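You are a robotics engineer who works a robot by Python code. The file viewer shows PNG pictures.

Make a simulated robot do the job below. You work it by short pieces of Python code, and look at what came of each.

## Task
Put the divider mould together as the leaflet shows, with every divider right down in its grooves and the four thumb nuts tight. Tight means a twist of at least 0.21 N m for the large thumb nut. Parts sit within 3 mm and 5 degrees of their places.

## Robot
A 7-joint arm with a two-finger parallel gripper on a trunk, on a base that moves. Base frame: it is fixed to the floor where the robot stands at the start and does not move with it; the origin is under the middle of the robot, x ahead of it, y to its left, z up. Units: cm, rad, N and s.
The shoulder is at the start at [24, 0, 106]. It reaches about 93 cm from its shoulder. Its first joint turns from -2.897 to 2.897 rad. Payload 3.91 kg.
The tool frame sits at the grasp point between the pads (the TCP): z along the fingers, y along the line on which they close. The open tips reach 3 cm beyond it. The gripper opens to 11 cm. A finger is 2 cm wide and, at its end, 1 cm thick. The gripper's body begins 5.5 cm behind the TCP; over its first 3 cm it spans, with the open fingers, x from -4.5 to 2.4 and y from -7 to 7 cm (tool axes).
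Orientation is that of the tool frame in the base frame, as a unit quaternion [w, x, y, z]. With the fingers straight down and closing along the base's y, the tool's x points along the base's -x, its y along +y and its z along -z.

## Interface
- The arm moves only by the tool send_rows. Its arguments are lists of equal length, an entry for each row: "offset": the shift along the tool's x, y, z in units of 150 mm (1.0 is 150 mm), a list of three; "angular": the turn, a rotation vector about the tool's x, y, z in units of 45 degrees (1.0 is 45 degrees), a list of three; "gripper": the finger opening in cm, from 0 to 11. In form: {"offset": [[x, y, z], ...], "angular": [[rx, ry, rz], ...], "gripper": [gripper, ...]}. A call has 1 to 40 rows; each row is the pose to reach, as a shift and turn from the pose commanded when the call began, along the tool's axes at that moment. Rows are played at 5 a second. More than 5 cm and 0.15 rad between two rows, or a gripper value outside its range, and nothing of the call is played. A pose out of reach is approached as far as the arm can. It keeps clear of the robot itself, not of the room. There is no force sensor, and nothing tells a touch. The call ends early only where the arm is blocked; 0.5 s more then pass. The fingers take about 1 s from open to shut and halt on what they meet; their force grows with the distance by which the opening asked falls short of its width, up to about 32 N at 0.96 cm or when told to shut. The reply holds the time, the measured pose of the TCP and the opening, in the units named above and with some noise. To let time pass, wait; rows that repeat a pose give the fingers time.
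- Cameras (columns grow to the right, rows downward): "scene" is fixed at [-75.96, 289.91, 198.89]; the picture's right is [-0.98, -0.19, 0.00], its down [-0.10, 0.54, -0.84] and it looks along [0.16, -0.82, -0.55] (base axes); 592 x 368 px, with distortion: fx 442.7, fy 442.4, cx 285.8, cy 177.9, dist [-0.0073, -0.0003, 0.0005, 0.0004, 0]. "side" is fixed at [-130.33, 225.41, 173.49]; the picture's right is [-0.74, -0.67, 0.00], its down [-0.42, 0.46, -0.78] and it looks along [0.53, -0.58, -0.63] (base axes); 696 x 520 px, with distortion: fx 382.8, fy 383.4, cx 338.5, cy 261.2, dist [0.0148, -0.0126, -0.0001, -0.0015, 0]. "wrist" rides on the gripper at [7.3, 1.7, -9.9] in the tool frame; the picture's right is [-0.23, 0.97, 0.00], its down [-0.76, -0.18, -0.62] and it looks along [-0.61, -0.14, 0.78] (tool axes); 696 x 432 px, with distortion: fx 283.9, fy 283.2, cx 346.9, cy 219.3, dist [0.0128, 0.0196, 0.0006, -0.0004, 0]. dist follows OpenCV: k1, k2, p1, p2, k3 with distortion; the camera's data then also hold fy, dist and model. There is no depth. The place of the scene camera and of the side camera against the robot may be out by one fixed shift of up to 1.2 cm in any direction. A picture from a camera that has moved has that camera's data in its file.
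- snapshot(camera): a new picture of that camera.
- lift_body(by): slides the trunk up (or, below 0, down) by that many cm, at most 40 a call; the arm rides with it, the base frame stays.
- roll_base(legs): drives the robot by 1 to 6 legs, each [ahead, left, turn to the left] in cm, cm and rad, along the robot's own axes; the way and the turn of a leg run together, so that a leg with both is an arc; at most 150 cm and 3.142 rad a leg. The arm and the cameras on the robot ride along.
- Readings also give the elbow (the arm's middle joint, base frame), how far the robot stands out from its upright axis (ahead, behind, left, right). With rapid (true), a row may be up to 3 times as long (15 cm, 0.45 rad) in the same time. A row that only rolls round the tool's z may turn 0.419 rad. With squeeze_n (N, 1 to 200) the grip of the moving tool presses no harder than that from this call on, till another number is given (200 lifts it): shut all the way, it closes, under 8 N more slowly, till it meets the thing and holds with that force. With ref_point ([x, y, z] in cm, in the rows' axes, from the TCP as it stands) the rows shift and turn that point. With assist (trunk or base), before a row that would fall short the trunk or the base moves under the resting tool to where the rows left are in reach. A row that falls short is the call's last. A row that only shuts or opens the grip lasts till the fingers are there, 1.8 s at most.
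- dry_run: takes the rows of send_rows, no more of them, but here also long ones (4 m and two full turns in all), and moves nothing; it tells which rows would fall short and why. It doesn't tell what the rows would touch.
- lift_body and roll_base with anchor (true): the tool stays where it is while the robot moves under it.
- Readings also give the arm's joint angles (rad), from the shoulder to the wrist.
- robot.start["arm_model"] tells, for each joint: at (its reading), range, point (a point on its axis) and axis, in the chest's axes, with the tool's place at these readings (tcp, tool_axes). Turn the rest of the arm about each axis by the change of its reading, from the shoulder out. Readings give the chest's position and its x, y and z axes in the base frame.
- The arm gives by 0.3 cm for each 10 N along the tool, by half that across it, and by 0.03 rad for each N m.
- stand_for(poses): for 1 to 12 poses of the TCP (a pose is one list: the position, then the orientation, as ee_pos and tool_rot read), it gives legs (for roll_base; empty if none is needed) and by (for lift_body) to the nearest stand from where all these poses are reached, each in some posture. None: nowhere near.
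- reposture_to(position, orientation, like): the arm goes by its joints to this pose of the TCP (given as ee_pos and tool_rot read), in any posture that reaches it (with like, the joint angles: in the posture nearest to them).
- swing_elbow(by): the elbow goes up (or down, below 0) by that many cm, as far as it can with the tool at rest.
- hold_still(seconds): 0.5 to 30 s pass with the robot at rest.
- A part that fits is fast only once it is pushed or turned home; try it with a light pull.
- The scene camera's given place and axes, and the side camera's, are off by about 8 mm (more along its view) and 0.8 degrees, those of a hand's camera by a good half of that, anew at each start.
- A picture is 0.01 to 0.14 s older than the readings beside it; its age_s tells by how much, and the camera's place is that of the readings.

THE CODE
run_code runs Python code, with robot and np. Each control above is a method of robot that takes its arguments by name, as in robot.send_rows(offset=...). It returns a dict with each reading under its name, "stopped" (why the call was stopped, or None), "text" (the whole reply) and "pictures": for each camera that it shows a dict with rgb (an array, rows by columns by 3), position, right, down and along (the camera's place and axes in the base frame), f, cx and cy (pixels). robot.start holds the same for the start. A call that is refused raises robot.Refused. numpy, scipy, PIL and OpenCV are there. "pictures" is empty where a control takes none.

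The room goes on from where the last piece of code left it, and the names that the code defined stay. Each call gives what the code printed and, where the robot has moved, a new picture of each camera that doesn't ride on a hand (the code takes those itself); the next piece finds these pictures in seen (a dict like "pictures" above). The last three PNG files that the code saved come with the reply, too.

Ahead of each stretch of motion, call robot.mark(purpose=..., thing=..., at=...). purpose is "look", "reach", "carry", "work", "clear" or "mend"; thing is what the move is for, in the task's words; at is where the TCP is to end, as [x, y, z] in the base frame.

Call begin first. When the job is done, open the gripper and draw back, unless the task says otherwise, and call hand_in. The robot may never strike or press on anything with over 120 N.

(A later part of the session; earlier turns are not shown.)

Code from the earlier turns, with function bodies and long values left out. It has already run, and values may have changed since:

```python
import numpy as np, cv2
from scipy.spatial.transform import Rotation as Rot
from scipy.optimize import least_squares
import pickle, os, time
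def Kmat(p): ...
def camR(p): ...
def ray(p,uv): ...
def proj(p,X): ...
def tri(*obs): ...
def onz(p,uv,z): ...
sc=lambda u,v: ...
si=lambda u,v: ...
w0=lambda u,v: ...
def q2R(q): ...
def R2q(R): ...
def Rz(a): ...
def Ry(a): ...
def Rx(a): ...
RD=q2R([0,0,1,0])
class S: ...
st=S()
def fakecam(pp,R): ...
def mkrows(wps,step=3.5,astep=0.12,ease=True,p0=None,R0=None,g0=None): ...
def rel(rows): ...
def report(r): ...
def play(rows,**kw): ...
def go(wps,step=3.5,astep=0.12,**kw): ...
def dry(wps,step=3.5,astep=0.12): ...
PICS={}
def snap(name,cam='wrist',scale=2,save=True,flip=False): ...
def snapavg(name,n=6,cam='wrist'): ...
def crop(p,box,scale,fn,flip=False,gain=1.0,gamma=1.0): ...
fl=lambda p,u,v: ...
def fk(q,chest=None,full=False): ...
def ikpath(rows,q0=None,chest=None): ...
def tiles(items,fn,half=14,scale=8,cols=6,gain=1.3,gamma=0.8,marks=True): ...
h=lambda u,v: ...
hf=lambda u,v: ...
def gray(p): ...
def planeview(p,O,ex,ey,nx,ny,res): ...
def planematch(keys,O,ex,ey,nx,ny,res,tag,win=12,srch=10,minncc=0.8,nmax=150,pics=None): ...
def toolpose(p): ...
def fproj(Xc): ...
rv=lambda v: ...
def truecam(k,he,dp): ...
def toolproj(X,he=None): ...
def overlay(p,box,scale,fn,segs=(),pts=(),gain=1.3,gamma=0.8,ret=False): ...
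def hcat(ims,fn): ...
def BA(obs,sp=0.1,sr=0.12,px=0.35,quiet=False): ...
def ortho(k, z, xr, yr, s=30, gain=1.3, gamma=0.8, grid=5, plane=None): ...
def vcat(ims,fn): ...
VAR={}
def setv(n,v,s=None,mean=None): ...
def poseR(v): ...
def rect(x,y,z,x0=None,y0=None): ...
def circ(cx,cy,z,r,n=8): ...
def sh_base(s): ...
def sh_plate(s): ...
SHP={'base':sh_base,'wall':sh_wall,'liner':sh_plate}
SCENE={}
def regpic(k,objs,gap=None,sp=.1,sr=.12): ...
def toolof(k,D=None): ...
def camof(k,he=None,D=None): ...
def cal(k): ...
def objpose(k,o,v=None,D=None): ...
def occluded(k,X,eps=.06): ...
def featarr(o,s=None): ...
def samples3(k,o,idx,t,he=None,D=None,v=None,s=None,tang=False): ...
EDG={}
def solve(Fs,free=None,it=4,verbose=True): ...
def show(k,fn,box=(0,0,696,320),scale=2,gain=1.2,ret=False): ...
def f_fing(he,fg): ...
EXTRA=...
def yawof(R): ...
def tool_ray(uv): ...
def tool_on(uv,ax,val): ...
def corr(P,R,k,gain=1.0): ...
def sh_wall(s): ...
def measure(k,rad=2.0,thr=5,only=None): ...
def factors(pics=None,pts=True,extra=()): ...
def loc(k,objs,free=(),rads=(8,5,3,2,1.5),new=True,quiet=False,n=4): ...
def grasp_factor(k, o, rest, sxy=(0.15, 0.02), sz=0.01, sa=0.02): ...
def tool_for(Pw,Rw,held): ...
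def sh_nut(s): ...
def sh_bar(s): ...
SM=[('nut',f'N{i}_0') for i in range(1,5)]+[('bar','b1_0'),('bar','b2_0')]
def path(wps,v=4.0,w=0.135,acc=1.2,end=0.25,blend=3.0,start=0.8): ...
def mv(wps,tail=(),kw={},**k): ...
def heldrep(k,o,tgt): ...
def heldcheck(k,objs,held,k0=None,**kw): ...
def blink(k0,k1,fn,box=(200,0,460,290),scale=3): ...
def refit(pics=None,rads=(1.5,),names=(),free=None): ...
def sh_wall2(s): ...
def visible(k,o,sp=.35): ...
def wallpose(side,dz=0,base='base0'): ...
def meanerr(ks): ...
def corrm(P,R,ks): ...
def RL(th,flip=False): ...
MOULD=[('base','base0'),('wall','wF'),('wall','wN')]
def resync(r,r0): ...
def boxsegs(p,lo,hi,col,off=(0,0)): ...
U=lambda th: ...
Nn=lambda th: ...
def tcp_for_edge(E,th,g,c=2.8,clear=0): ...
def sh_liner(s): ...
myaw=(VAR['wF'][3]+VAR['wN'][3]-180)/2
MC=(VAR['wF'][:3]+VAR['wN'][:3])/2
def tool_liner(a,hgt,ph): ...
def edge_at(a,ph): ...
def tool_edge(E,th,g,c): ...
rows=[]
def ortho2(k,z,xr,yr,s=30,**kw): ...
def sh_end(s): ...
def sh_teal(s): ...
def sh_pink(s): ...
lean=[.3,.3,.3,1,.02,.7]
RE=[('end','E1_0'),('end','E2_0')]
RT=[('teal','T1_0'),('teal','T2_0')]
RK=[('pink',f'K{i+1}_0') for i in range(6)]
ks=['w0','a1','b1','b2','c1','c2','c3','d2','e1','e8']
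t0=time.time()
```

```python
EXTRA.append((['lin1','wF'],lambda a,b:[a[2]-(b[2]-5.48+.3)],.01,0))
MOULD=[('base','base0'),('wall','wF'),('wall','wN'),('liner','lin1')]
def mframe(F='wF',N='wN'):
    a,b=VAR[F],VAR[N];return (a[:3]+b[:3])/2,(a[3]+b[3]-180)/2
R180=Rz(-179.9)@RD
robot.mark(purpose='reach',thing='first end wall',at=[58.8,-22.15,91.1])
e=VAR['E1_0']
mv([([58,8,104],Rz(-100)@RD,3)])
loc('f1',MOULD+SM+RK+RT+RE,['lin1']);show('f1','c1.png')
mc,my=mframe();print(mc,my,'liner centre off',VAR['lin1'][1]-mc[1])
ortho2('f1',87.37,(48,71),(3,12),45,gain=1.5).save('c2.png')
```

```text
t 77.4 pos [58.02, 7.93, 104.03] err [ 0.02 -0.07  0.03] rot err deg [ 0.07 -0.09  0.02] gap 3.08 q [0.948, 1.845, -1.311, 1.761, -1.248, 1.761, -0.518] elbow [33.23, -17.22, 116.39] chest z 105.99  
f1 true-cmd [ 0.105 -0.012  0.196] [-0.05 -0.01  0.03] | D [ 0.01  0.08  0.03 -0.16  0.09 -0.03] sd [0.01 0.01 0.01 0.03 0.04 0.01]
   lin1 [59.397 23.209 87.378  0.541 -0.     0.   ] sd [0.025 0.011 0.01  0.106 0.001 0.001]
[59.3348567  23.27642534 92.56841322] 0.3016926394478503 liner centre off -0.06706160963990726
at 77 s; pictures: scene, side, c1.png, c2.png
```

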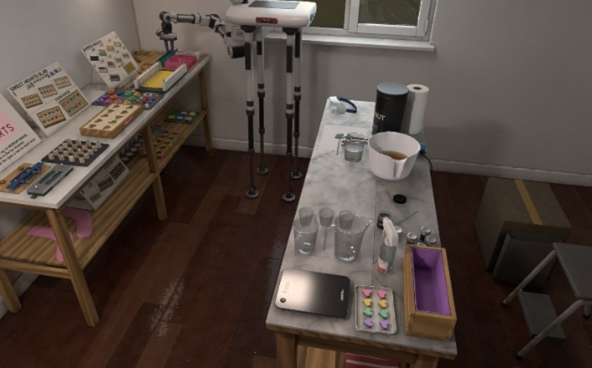

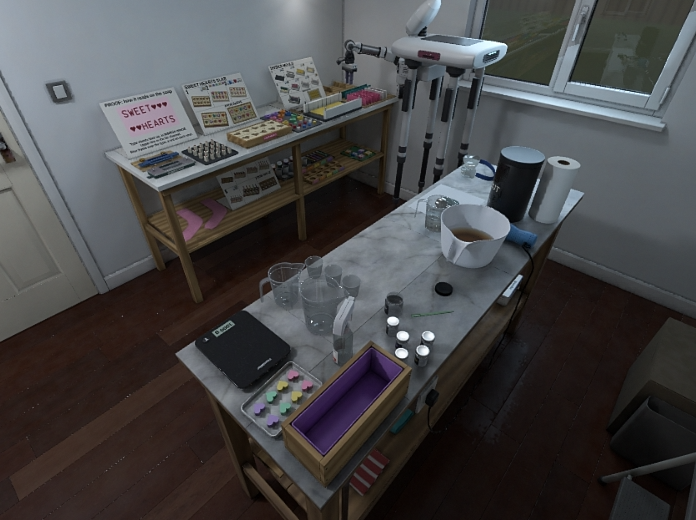

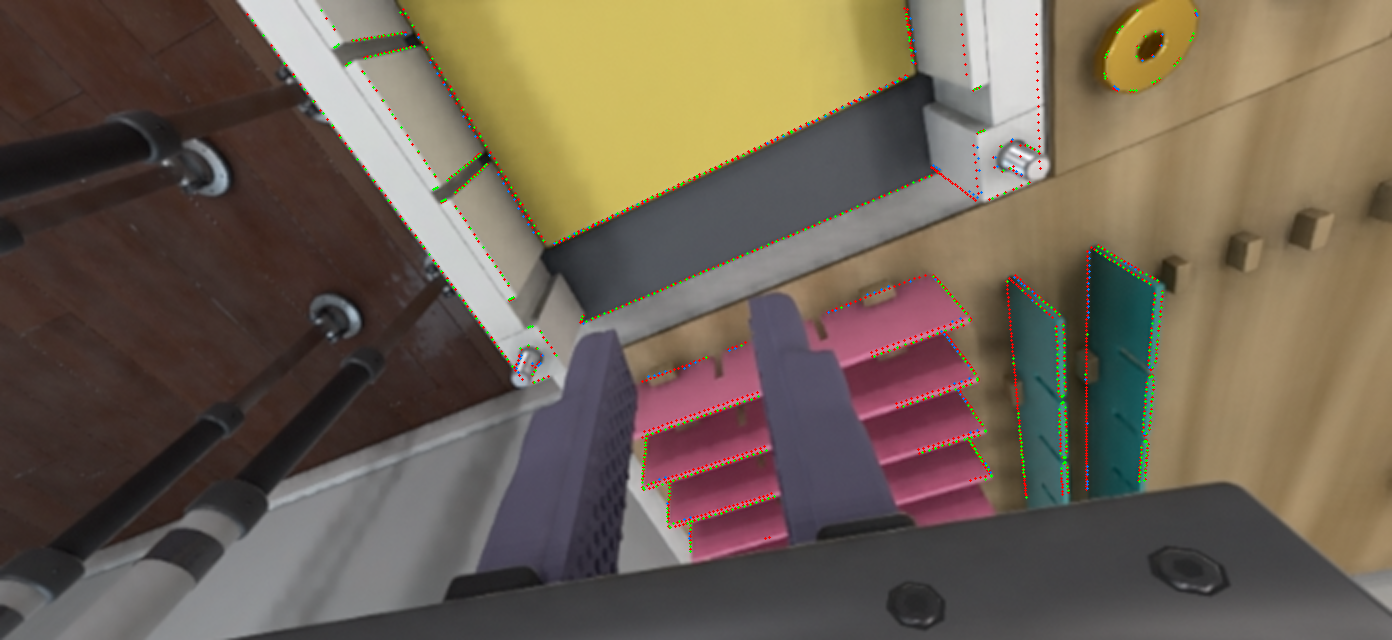

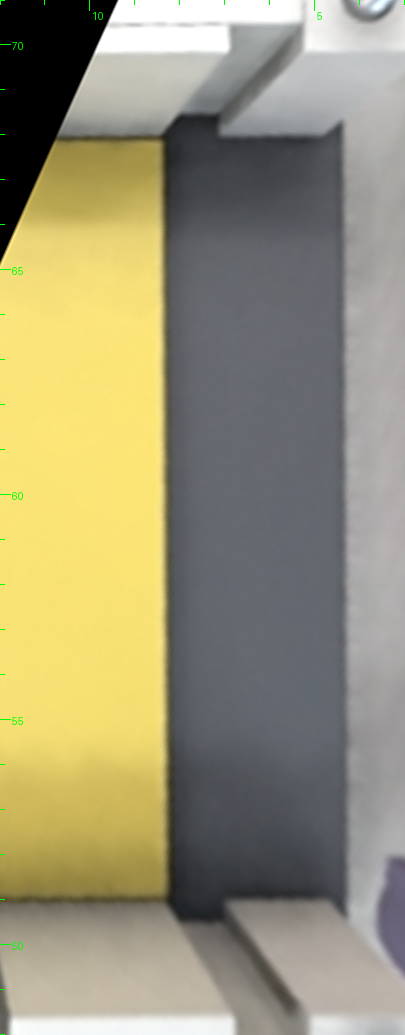

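```python
def newstate(old,new,sig):
    setv(new,VAR[old],sig)
SW=[.1,.08,.005,.25,.001,.3]
newstate('wF','wF2',SW);newstate('wN','wN2',SW);newstate('base0','base1',[.04,.04,.001,.1,.001,.001])
MOULD=[('base','base1'),('wall','wF2'),('wall','wN2'),('liner','lin1')]
for k in('e8','f1'):SCENE[k]=MOULD+SM+RK+RT+RE
fr=lambda n:n in('wF2','wN2','base1','lin1','D_e8','D_f1')
refit(pics=['e8','f1'],rads=(5,3,1.5),free=fr,names=['base1','wF2','wN2','lin1','D_e8','D_f1'])
show('f1','c1.png')
RE1=Rz(e[3]+90-360)@RD
mv([([e[0],e[1]+3,101],Rz(-170)@RD,3),([e[0],e[1],95.2],RE1,3)])
loc('f2',RK+RE);show('f2','c2.png')
```

```text
base1 [59.465 23.336 86.911  0.356  0.    -0.   ] [0.016 0.011 0.001 0.041 0.001 0.001]
wF2 [68.973 23.33  92.554  0.369 -0.    -0.098] [0.012 0.007 0.005 0.037 0.001 0.115]
wN2 [ 49.821  23.206  92.584 180.372  -0.      0.216] [0.014 0.01  0.005 0.043 0.001 0.12 ]
lin1 [59.407 23.199 87.374  0.397 -0.    -0.   ] [0.019 0.012 0.009 0.078 0.001 0.001]
D_e8 [-0.062 -0.057 -0.085  0.069 -0.188 -0.113] [0.019 0.016 0.014 0.027 0.038 0.02 ]
D_f1 [ 0.053  0.061  0.034 -0.161  0.199 -0.02 ] [0.016 0.013 0.01  0.035 0.04  0.022]
t 80.5 pos [59.01, -22.13, 95.21] err [0.19 0.02 0.01] rot err deg [ 0.23  0.23 -0.07] gap 3.08 q [1.304, 1.765, -1.536, 1.449, -1.377, 1.63, 0.152] elbow [23.05, -24.04, 112.89] chest z 105.99  
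f2 true-cmd [ 0.115 -0.098  0.084] [ 0.27  0.25 -0.06] | D [ 0.07 -0.03  0.03 -0.01  0.07  0.04] sd [0.01 0.   0.01 0.03 0.04 0.02]
at 81 s; pictures: scene, side, c1.png, c2.png
```

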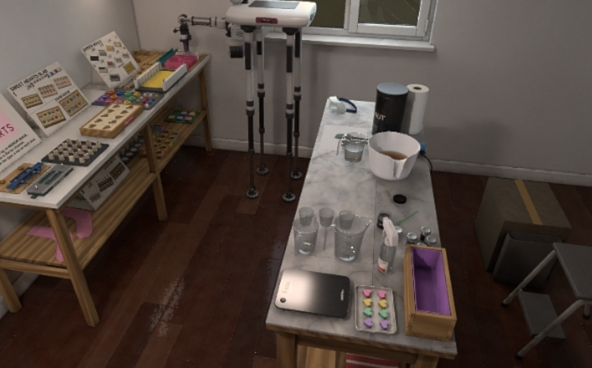

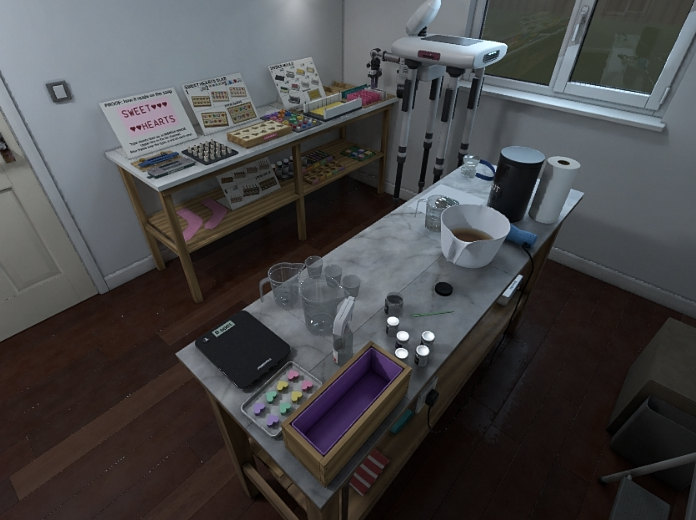

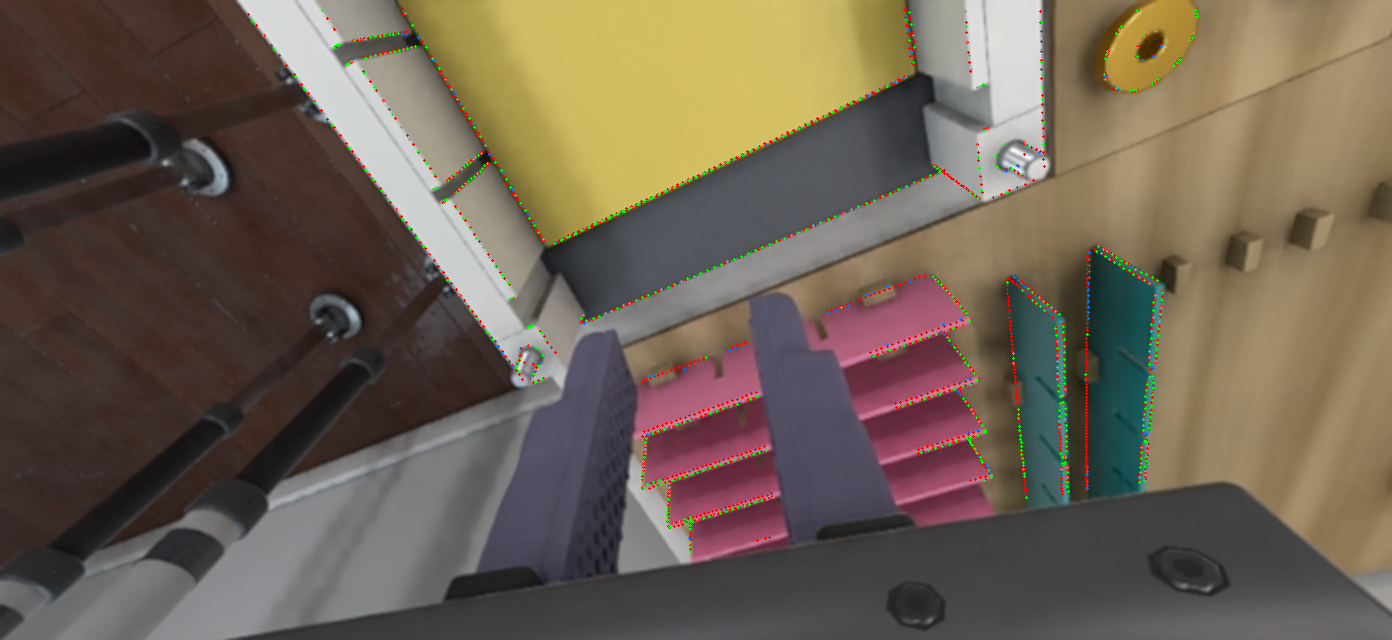

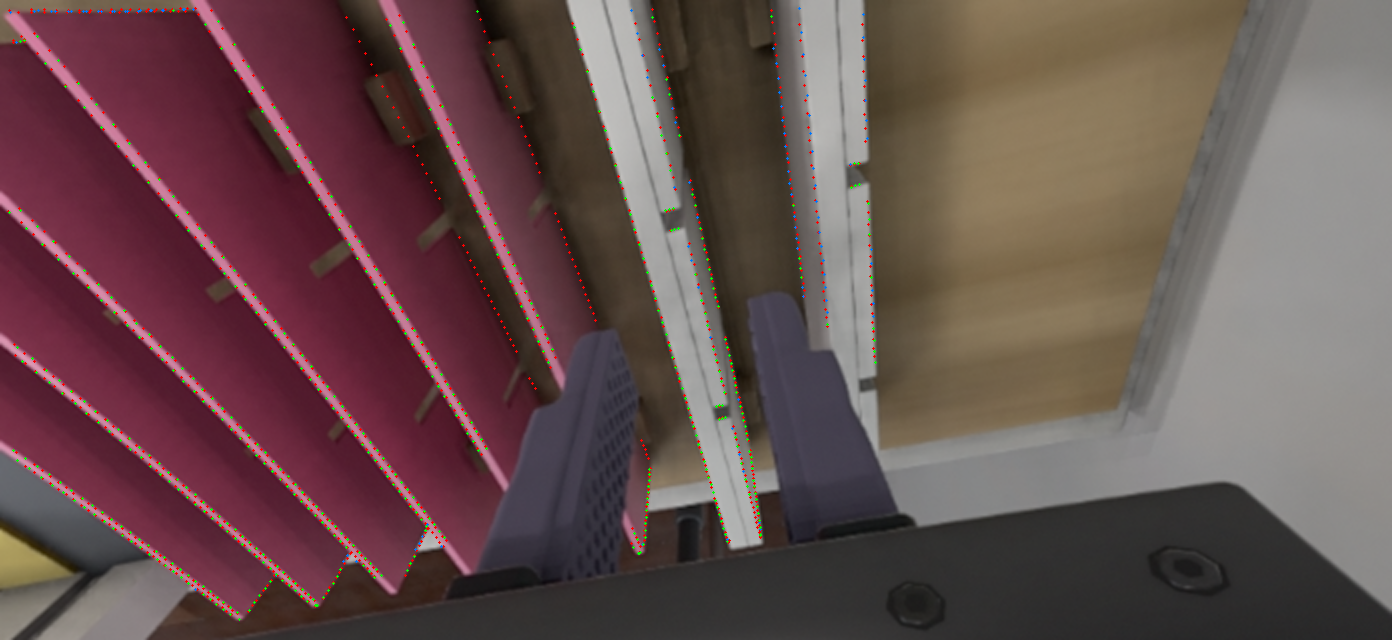

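```python
def grip_rest(k,shape,rest,held,objs,kh,down=.3,gap=2.8,gain=.6,v=2):
    w=VAR[rest];ty=yawof(st.R);dy=(w[3]+90-ty+90)%180-90;Rg=Rz(ty+dy)@RD
    P,R=corr([w[0],w[1],w[2]-down],Rg,kh,gain)
    mv([(P,R,gap)],v=v,tail=[0])
    hy=round(((w[3]-ty)+180)%360/90)*90-180
    setv(held,[0,0,down,hy,0,0],[.3,.03,.3,.25,.5,.25]);o=(shape,held,'tool')
    snapavg(k,4);regpic(k,objs+[o]);gf=grasp_factor(k,o,rest)
    for r in(8,5,3,2,1.5):
        measure(k,r);SD=solve(factors([k],extra=[gf]),free=lambda n:n in('D_'+k,held),it=3,verbose=False)
    EXTRA.append(gf);Pt,Rt=toolof(k);pc,Rc=PICS[k]['cmd'];PICS[k]['err']=(Pt-pc,np.degrees(Rot.from_matrix(Rt@Rc.T).as_rotvec()))
    print(k,'true-cmd',PICS[k]['err'][0].round(3),PICS[k]['err'][1].round(2),'held',VAR[held].round(3),'sd',SD[held].round(3))
    return o
oE1=grip_rest('f3','end','E1_0','E1_h',RK+RE[1:],'f2');show('f3','c1.png')
def endpose(side,dz=0):
    mc,my=mframe(MOULD[1][1],MOULD[2][1]);R=Rz(my);s=VAR['S_wall'];return mc+R@[0,side*(s[6]+s[7])/2,dz],R@Rz(90*side)
robot.mark(purpose='carry',thing='first end wall',at=[59.3,38.9,92.3])
P,R=tool_for(*endpose(1,6.2),'E1_h');print(P,yawof(R))
mv([(st.p+[0,0,11],None,0,2.5),([P[0],P[1],102.2],R,0),(P,R,0,1.5)])
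loc('f4',MOULD+[oE1]);show('f4','c2.png');heldrep('f4',oE1,endpose(1,6.2))
```

```text
t 82.4 pos [59.01, -22.19, 91.04] err [ 0.26 -0.1   0.24] rot err deg [ 0.28 -0.08 -0.1 ] gap 1.13 q [1.309, 1.712, -1.585, 1.475, -1.428, 1.567, 0.166] elbow [22.71, -24.47, 110.94] chest z 105.99  
f3 true-cmd [ 0.328 -0.127  0.228] [ 0.26  0.05 -0.09] held [  0.262  -0.019   0.121 -89.78    0.098   0.152] sd [0.008 0.008 0.011 0.093 0.051 0.074]
[59.55807127 38.85558008 98.64810846] -179.84921155110308
t 87.8 pos [59.72, 38.84, 98.9] err [ 0.16 -0.02  0.25] rot err deg [ 0.31 -0.02  0.31] gap 1.12 q [0.187, 1.89, -1.588, 1.414, -1.25, 1.597, 1.222] elbow [44.37, 6.09, 117.31] chest z 105.75  
f4 true-cmd [ 0.114 -0.074  0.34 ] [ 0.3  -0.01  0.13] | D [ 0.02 -0.05  0.11  0.06 -0.17 -0.05] sd [0.03 0.01 0.02 0.06 0.09 0.05]
held - target [ 0.114 -0.076  0.34 ] [ 0.3  -0.01  0.13]
at 88 s; pictures: scene, side, c1.png, c2.png
```

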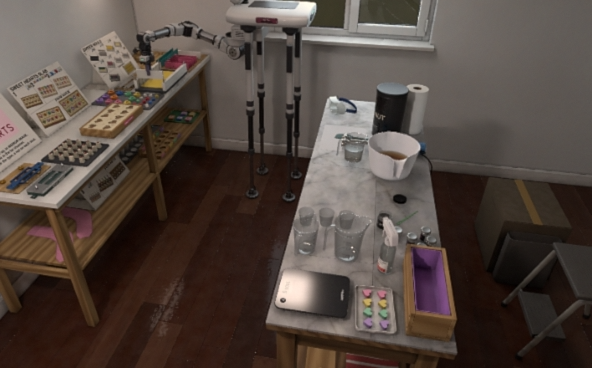

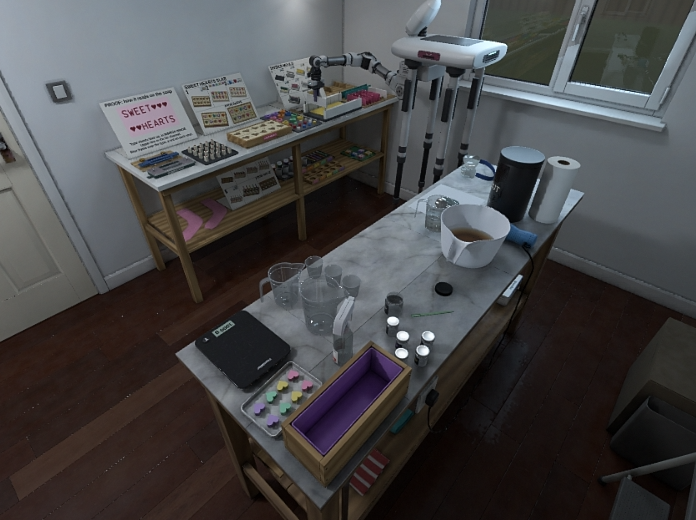

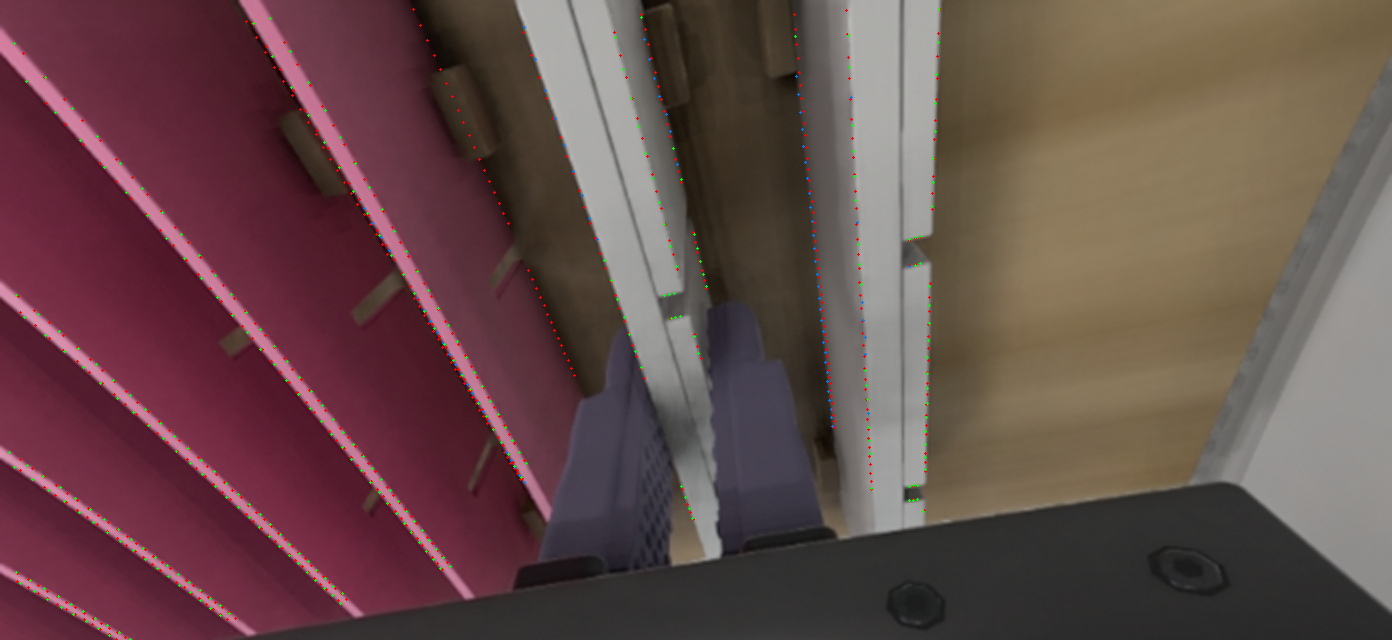

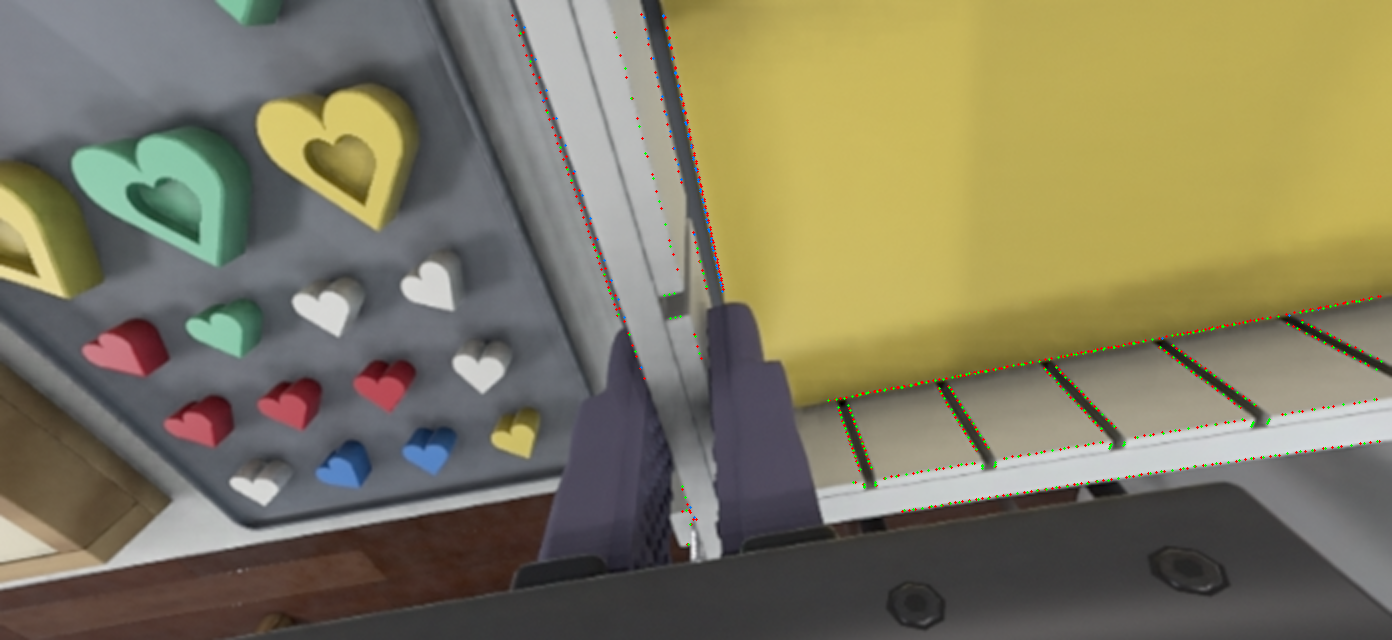

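```python
def enter(k,kprev,o,tgt,objs,gain=1.0,v=.3):
    P,R=tool_for(*tgt,o[1]);dp,de=meanerr(kprev);P=P-gain*dp;R=rv(-gain*np.radians(de))@R
    z=st.p[2];mv([([P[0],P[1],min(z,P[2]+.75)],R,0,.6),(P,R,0,v)],start=.5,blend=.15,end=.2)
    heldcheck(k,objs+[o],o[1],rads=(5,3,2,1.5));return heldrep(k,o,tgt)
enter('f5',['f4'],oE1,endpose(1,5.03),MOULD);show('f5','c1.png')
```

```text
t 89.0 pos [59.62, 38.93, 97.42] err [0.18 0.   0.28] rot err deg [ 0.38 -0.03 -0.02] gap 1.12 q [0.187, 1.876, -1.604, 1.429, -1.264, 1.58, 1.237] elbow [44.58, 6.02, 116.44] chest z 105.75  
f5 true-cmd [ 0.125 -0.051  0.519] [ 0.42 -0.11 -0.1 ] | shift in hand [ 0.05 -0.01 -0.07  0.02  0.66  0.29]
held - target [0.012 0.024 0.179] [ 0.12 -0.1  -0.24]
at 89 s; pictures: scene, side, c1.png
```

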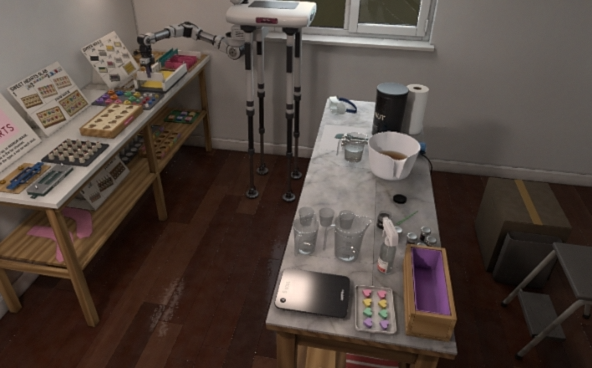

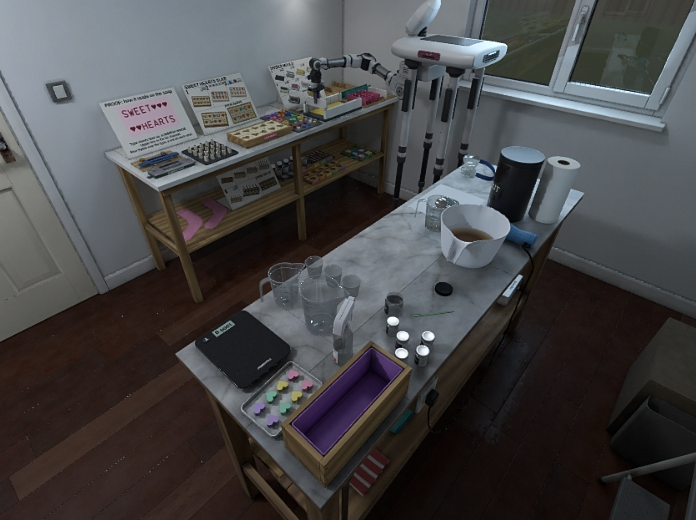

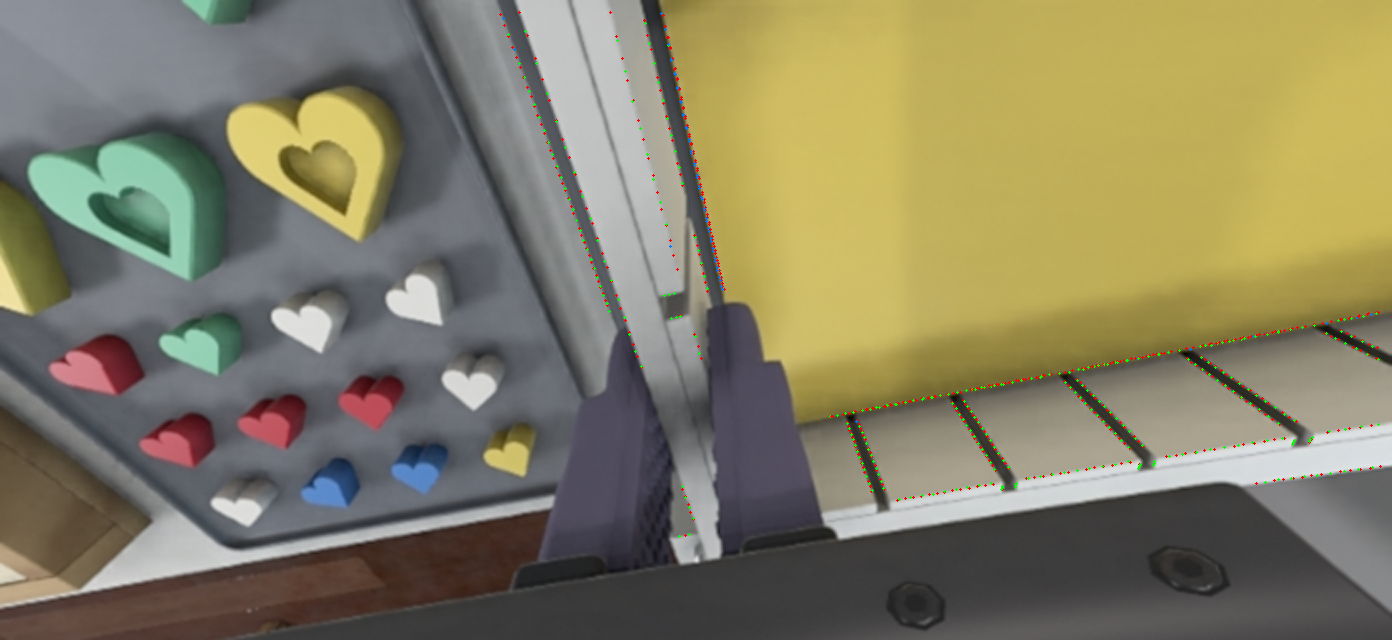

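```python
def slip(k0,k1,box):
    x0,y0,x1,y1=box;a=gray(PICS[k0])[y0:y1,x0:x1];b=gray(PICS[k1])[y0-8:y1+8,x0-8:x1+8]
    r=cv2.matchTemplate(b,a,cv2.TM_CCOEFF_NORMED);j,i=np.unravel_index(r.argmax(),r.shape);f=lambda p,q,s:.5*(p-s)/(p-2*q+s)
    if 0<i<16 and 0<j<16:return round(i-8+f(*r[j,i-1:i+2]),2),round(j-8+f(*r[j-1:j+2,i]),2),round(float(r[j,i]),2)
    return i-8,j-8,round(float(r[j,i]),2)
print('slip px',slip('f4','f5',(322,138,346,168)))
def zerr(): return st.last['ee_pos'][2]-st.p[2]
z0=zerr();mv([(st.p-[0,0,.8],None,0)],v=.4,start=.4)
snapavg('f6',2);s=slip('f4','f6',(322,138,346,168));print('slip px',s,'z change',round(zerr()-z0,2))
if zerr()-z0<.3 and abs(s[1])<1.5:
    P,R=corrm(*tool_for(*endpose(1,-.15),'E1_h'),['f4','f5'])
    mv([([st.p[0],st.p[1],P[2]],None,0)],v=1.2,start=.5)
    heldcheck('f7',MOULD+[oE1],'E1_h',rads=(5,3,2,1.5));heldrep('f7',oE1,endpose(1,0));print(slip('f4','f7',(322,138,346,168)));show('f7','c1.png')
```

```text
slip px (np.float64(0.0), np.float64(0.03), 1.0)
t 90.0 pos [59.72, 38.89, 96.56] err [ 0.28 -0.04  0.22] rot err deg [ 0.38 -0.03  0.1 ] gap 1.12 q [0.185, 1.866, -1.614, 1.433, -1.272, 1.567, 1.237] elbow [44.87, 6.13, 115.94] chest z 105.75  
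slip px (np.float64(0.01), np.float64(0.04), 1.0) z change -0.06
t 91.3 pos [59.45, 38.94, 92.34] err [0.01 0.01 0.47] rot err deg [ 0.38 -0.03 -0.02] gap 1.13 q [0.192, 1.813, -1.662, 1.471, -1.319, 1.504, 1.26] elbow [45.45, 5.89, 114.31] chest z 105.77  
f7 true-cmd [ 0.116 -0.079  0.586] [ 0.56 -0.2  -0.26] | shift in hand [ 0.03  0.   -0.02  0.02  0.7   0.16]
held - target [ 0.002 -0.004  0.005] [ 0.26 -0.19 -0.4 ]
(np.float64(-0.01), np.float64(0.14), 1.0)
at 91 s; pictures: scene, side, c1.png
```

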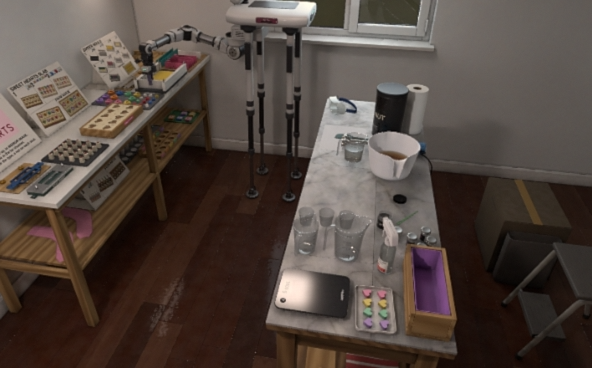

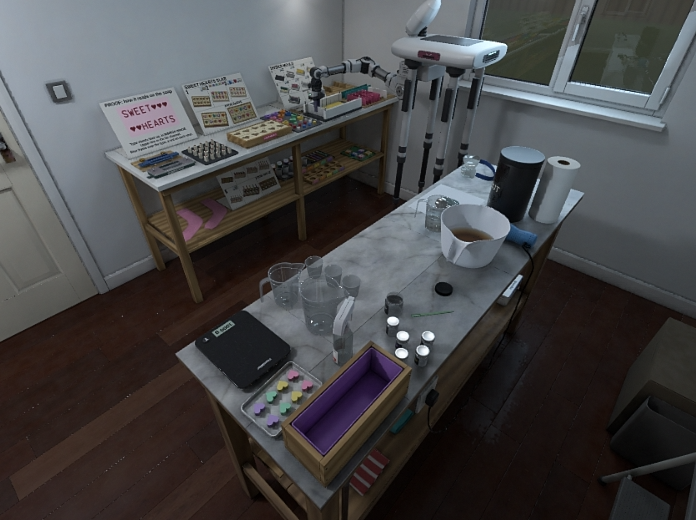

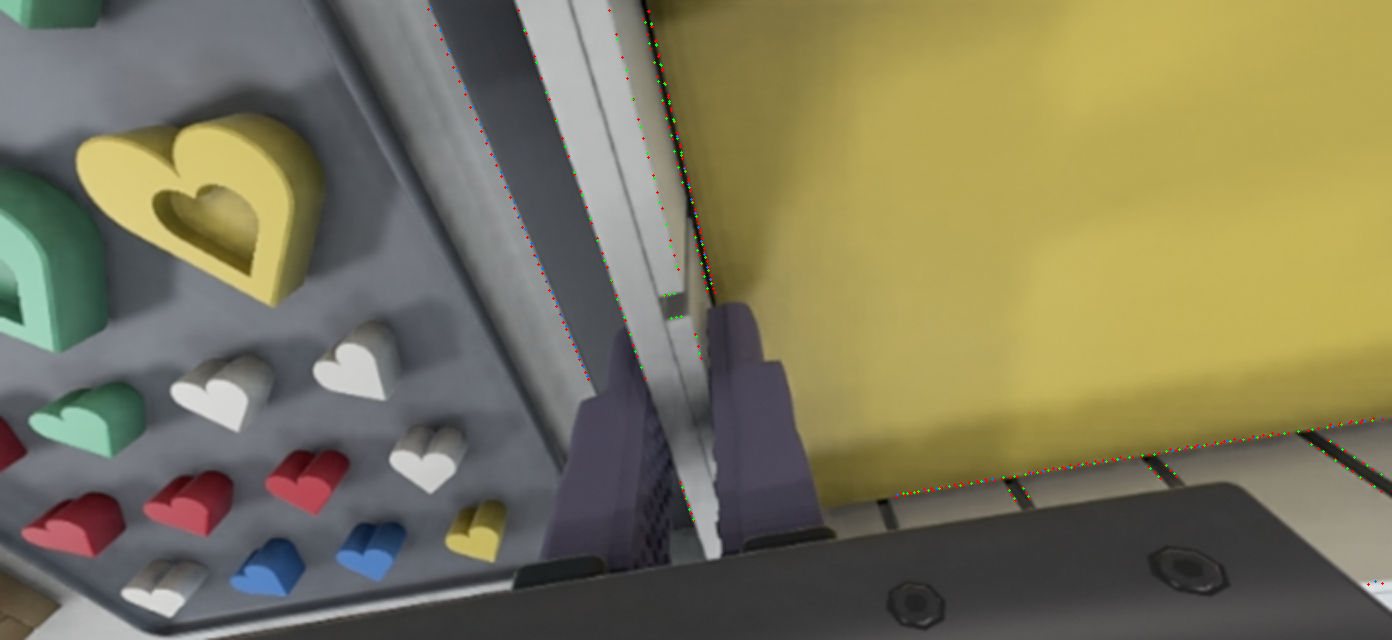

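```python
def dropk(*ks):
    for k in ks:
        SCENE.pop(k,None);[EDG.pop(q) for q in list(EDG) if q[0]==k]
dropk('f5','f7')
robot.mark(purpose='clear',thing='first end wall',at=[59.5,38.9,100])
play([(st.p+[0,0,.2],st.R,3)])
robot.mark(purpose='reach',thing='second end wall',at=[58.8,-26.3,90.9])
mv([(st.p+[0,0,7],None,3),([62,33,104],None,3)])
Pw,Rw=endpose(1);setv('EL',np.r_[Pw,mframe('wF2','wN2')[1]+90,0,0],[.1,.1,.1,.3,.3,.5])
newstate('wF2','wF3',SW);newstate('wN2','wN3',SW)
MOULD=[('base','base1'),('wall','wF3'),('wall','wN3'),('liner','lin1'),('end','EL')]
loc('g1',MOULD,['EL','wF3','wN3']);show('g1','c1.png')
e=VAR['E2_0'];RE2=Rz(e[3]+90-360)@RD
mv([([e[0],e[1]+4,101],RE2,3),([e[0],e[1],95.2],RE2,3)])
loc('g2',RK+RE[1:]);show('g2','c2.png')
```

```text
t 92.0 pos [59.52, 39.04, 92.18] err [0.08 0.11 0.11] rot err deg [ 0.38 -0.03 -0.02] gap 3.03 q [0.192, 1.813, -1.662, 1.473, -1.319, 1.503, 1.26] elbow [45.45, 5.89, 114.31] chest z 105.74  
t 93.7 pos [61.95, 33.05, 104.29] err [-0.05  0.05  0.29] rot err deg [ 0.38 -0.03 -0.02] gap 3.03 q [0.295, 1.957, -1.531, 1.372, -1.199, 1.679, 1.105] elbow [43.14, 2.53, 119.32] chest z 105.75  
g1 true-cmd [0.144 0.014 0.337] [ 0.43  0.12 -0.04] | D [ 0.06  0.09 -0.02  0.09 -0.04  0.05] sd [0.02 0.02 0.02 0.05 0.06 0.05]
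   EL [59.325 38.919 92.604 90.087  0.084 -0.5  ] sd [0.014 0.023 0.052 0.128 0.283 0.157]
   wF3 [69.012 23.317 92.554  0.318 -0.    -0.094] sd [0.02  0.015 0.005 0.074 0.001 0.29 ]
   wN3 [ 49.883  23.234  92.581 180.337  -0.     -0.026] sd [0.016 0.016 0.005 0.072 0.001 0.148]
t 98.0 pos [59.03, -26.44, 95.47] err [ 0.2  -0.1   0.27] rot err deg [ 0.23 -0.11 -0.08] gap 3.03 q [1.304, 1.733, -1.513, 1.33, -1.422, 1.663, 0.038] elbow [23.27, -24.24, 112.17] chest z 105.86  
g2 true-cmd [ 0.235 -0.224  0.304] [ 0.09 -0.01  0.01] | D [ 0.16 -0.08  0.1  -0.1   0.05  0.15] sd [0.01 0.   0.01 0.03 0.05 0.02]
at 98 s; pictures: scene, side, c1.png, c2.png
```

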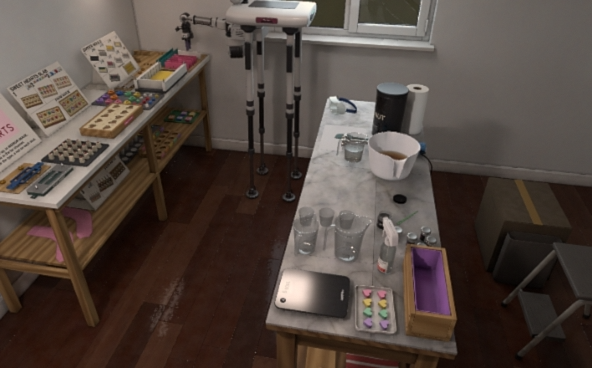

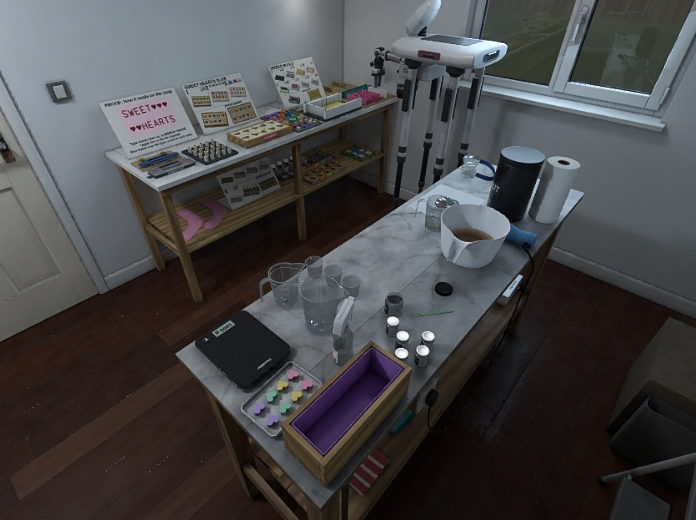

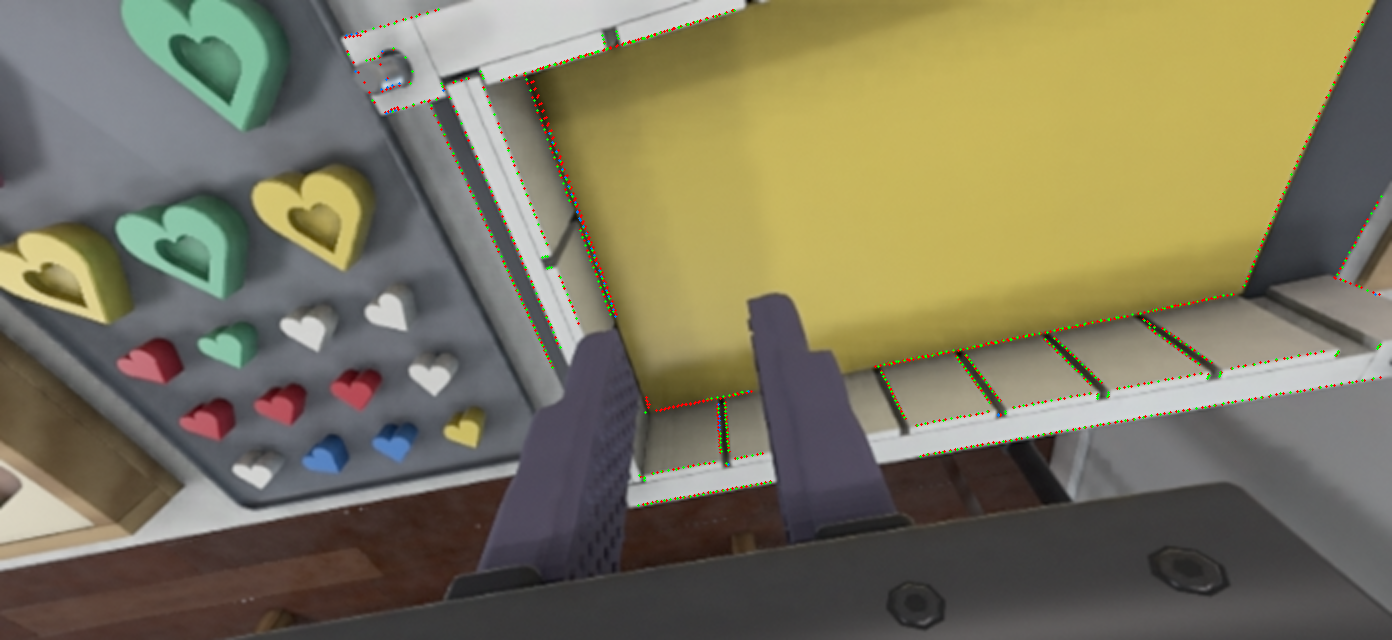

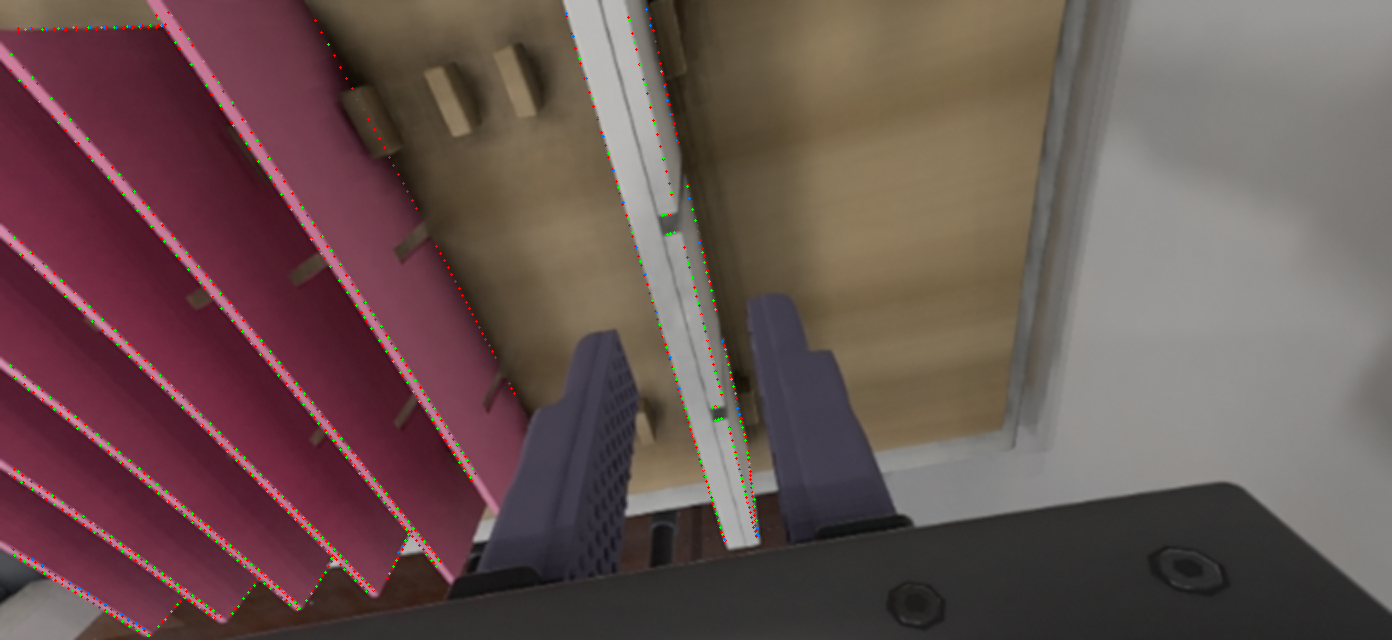

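```python
def rebias(keys,apply_to=None):
    pc=np.array([PICS[k]['cmd'][0] for k in keys]);dp=np.array([PICS[k]['err'][0] for k in keys]);de=np.radians([PICS[k]['err'][1] for k in keys]);c=pc.mean(0)
    f=lambda v:np.r_[((v[:3]+np.cross(v[3:],pc-c))-dp).ravel()/.08,(v[3:]-de).ravel()/np.radians(.15)]
    v=least_squares(f,np.zeros(6)).x;E=rv(v[3:]);print('bias',v[:3].round(3),np.degrees(v[3:]).round(2))
    T=lambda p:c+v[:3]+E@(p-c)
    st.p=T(st.p);st.R=E@st.R
    for k in (apply_to or keys):
        p,R=PICS[k]['cmd'];P=p+PICS[k]['err'][0];Rt=rv(np.radians(PICS[k]['err'][1]))@R;PICS[k]['cmd']=(T(p),E@R)
        PICS[k]['err']=(P-T(p),np.degrees(Rot.from_matrix(Rt@(E@R).T).as_rotvec()));print(' ',k,p.round(),PICS[k]['err'][0].round(2),PICS[k]['err'][1].round(2))
rebias(['e1','e2','e3','e6','e8','f1','f2','f3','f4','f5','g1','g2'])
oE2=grip_rest('g3','end','E2_0','E2_h',RK,'g2',gain=.7);show('g3','c1.png')
robot.mark(purpose='carry',thing='second end wall',at=[59.5,7.7,92.3])
P,R=tool_for(*endpose(-1,6.2),'E2_h');print(P,yawof(R))
wps=[(st.p+[0,1,10.5],None,0,2.5),([59.3,-8,102.2],Rz(-90)@RD,0),([P[0],P[1],102.2],R,0),(P,R,0,1.5)]
wps.insert(0,(st.p+[0,0,6],None,0,2.5))
dry([x[:3] for x in wps])
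mv(wps)
loc('g4',MOULD+RK+SM+[oE2]);show('g4','c2.png');heldrep('g4',oE2,endpose(-1,6.2))
```

```text
bias [ 0.094 -0.041  0.247] [0.22 0.02 0.11]
  e1 [ 50.  22. 110.] [-0.31  0.03 -0.06] [-0.   -0.05 -0.25]
  e2 [ 82. -18.  94.] [0.01 0.2  0.08] [-0.    0.04  0.06]
  e3 [ 89. -18.  90.] [-0.1   0.06 -0.12] [0.3  0.15 0.31]
  e6 [52. 23. 97.] [-0.09 -0.01 -0.09] [0.06 0.21 0.14]
  e8 [ 52.  20. 108.] [-0.03 -0.01 -0.08] [-0.03 -0.22 -0.01]
  f1 [ 58.   8. 104.] [ 0.01  0.06 -0.06] [-0.27 -0.03 -0.08]
  f2 [ 59. -22.  95.] [-0.03 -0.07 -0.05] [ 0.05  0.23 -0.16]
  f3 [ 59. -22.  91.] [ 0.18 -0.11  0.09] [ 0.03  0.03 -0.2 ]
  f4 [60. 39. 99.] [ 0.08 -0.03 -0.03] [ 0.08 -0.03  0.03]
  f5 [59. 39. 97.] [ 0.09 -0.01  0.14] [ 0.2  -0.13 -0.21]
  g1 [ 62.  33. 104.] [ 0.1   0.08 -0.01] [ 0.21  0.1  -0.15]
  g2 [ 59. -26.  95.] [ 0.08 -0.19  0.18] [-0.14 -0.04 -0.1 ]
t 99.7 pos [59.02, -26.17, 90.58] err [ 0.25  0.04 -0.14] rot err deg [ 0.13 -0.14 -0.15] gap 1.13 q [1.314, 1.669, -1.55, 1.372, -1.478, 1.609, 0.059] elbow [22.95, -24.86, 109.23] chest z 105.71  
g3 true-cmd [ 0.168 -0.002 -0.115] [ 0.09 -0.04 -0.11] held [  0.112  -0.018   0.542 -90.058   0.019   0.251] sd [0.013 0.009 0.025 0.093 0.064 0.064]
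[59.42462893  7.6846601  98.22555041] 0.385239887301984
every row is in reach
t 106.7 pos [59.55, 7.67, 98.04] err [ 0.13 -0.01 -0.19] rot err deg [ 0.02  0.1  -0.04] gap 1.12 q [0.935, 1.773, -1.414, 1.78, -1.34, 1.684, -2.272] elbow [33.89, -17.77, 113.74] chest z 105.96  
g4 true-cmd [ 0.076 -0.037 -0.114] [-0.13  0.19 -0.22] | D [ 0.09 -0.03 -0.03 -0.01  0.09  0.03] sd [0.01 0.01 0.   0.01 0.04 0.01]
held - target [ 0.078 -0.036 -0.114] [-0.13  0.19 -0.22]
at 107 s; pictures: scene, side, c1.png, c2.png
```

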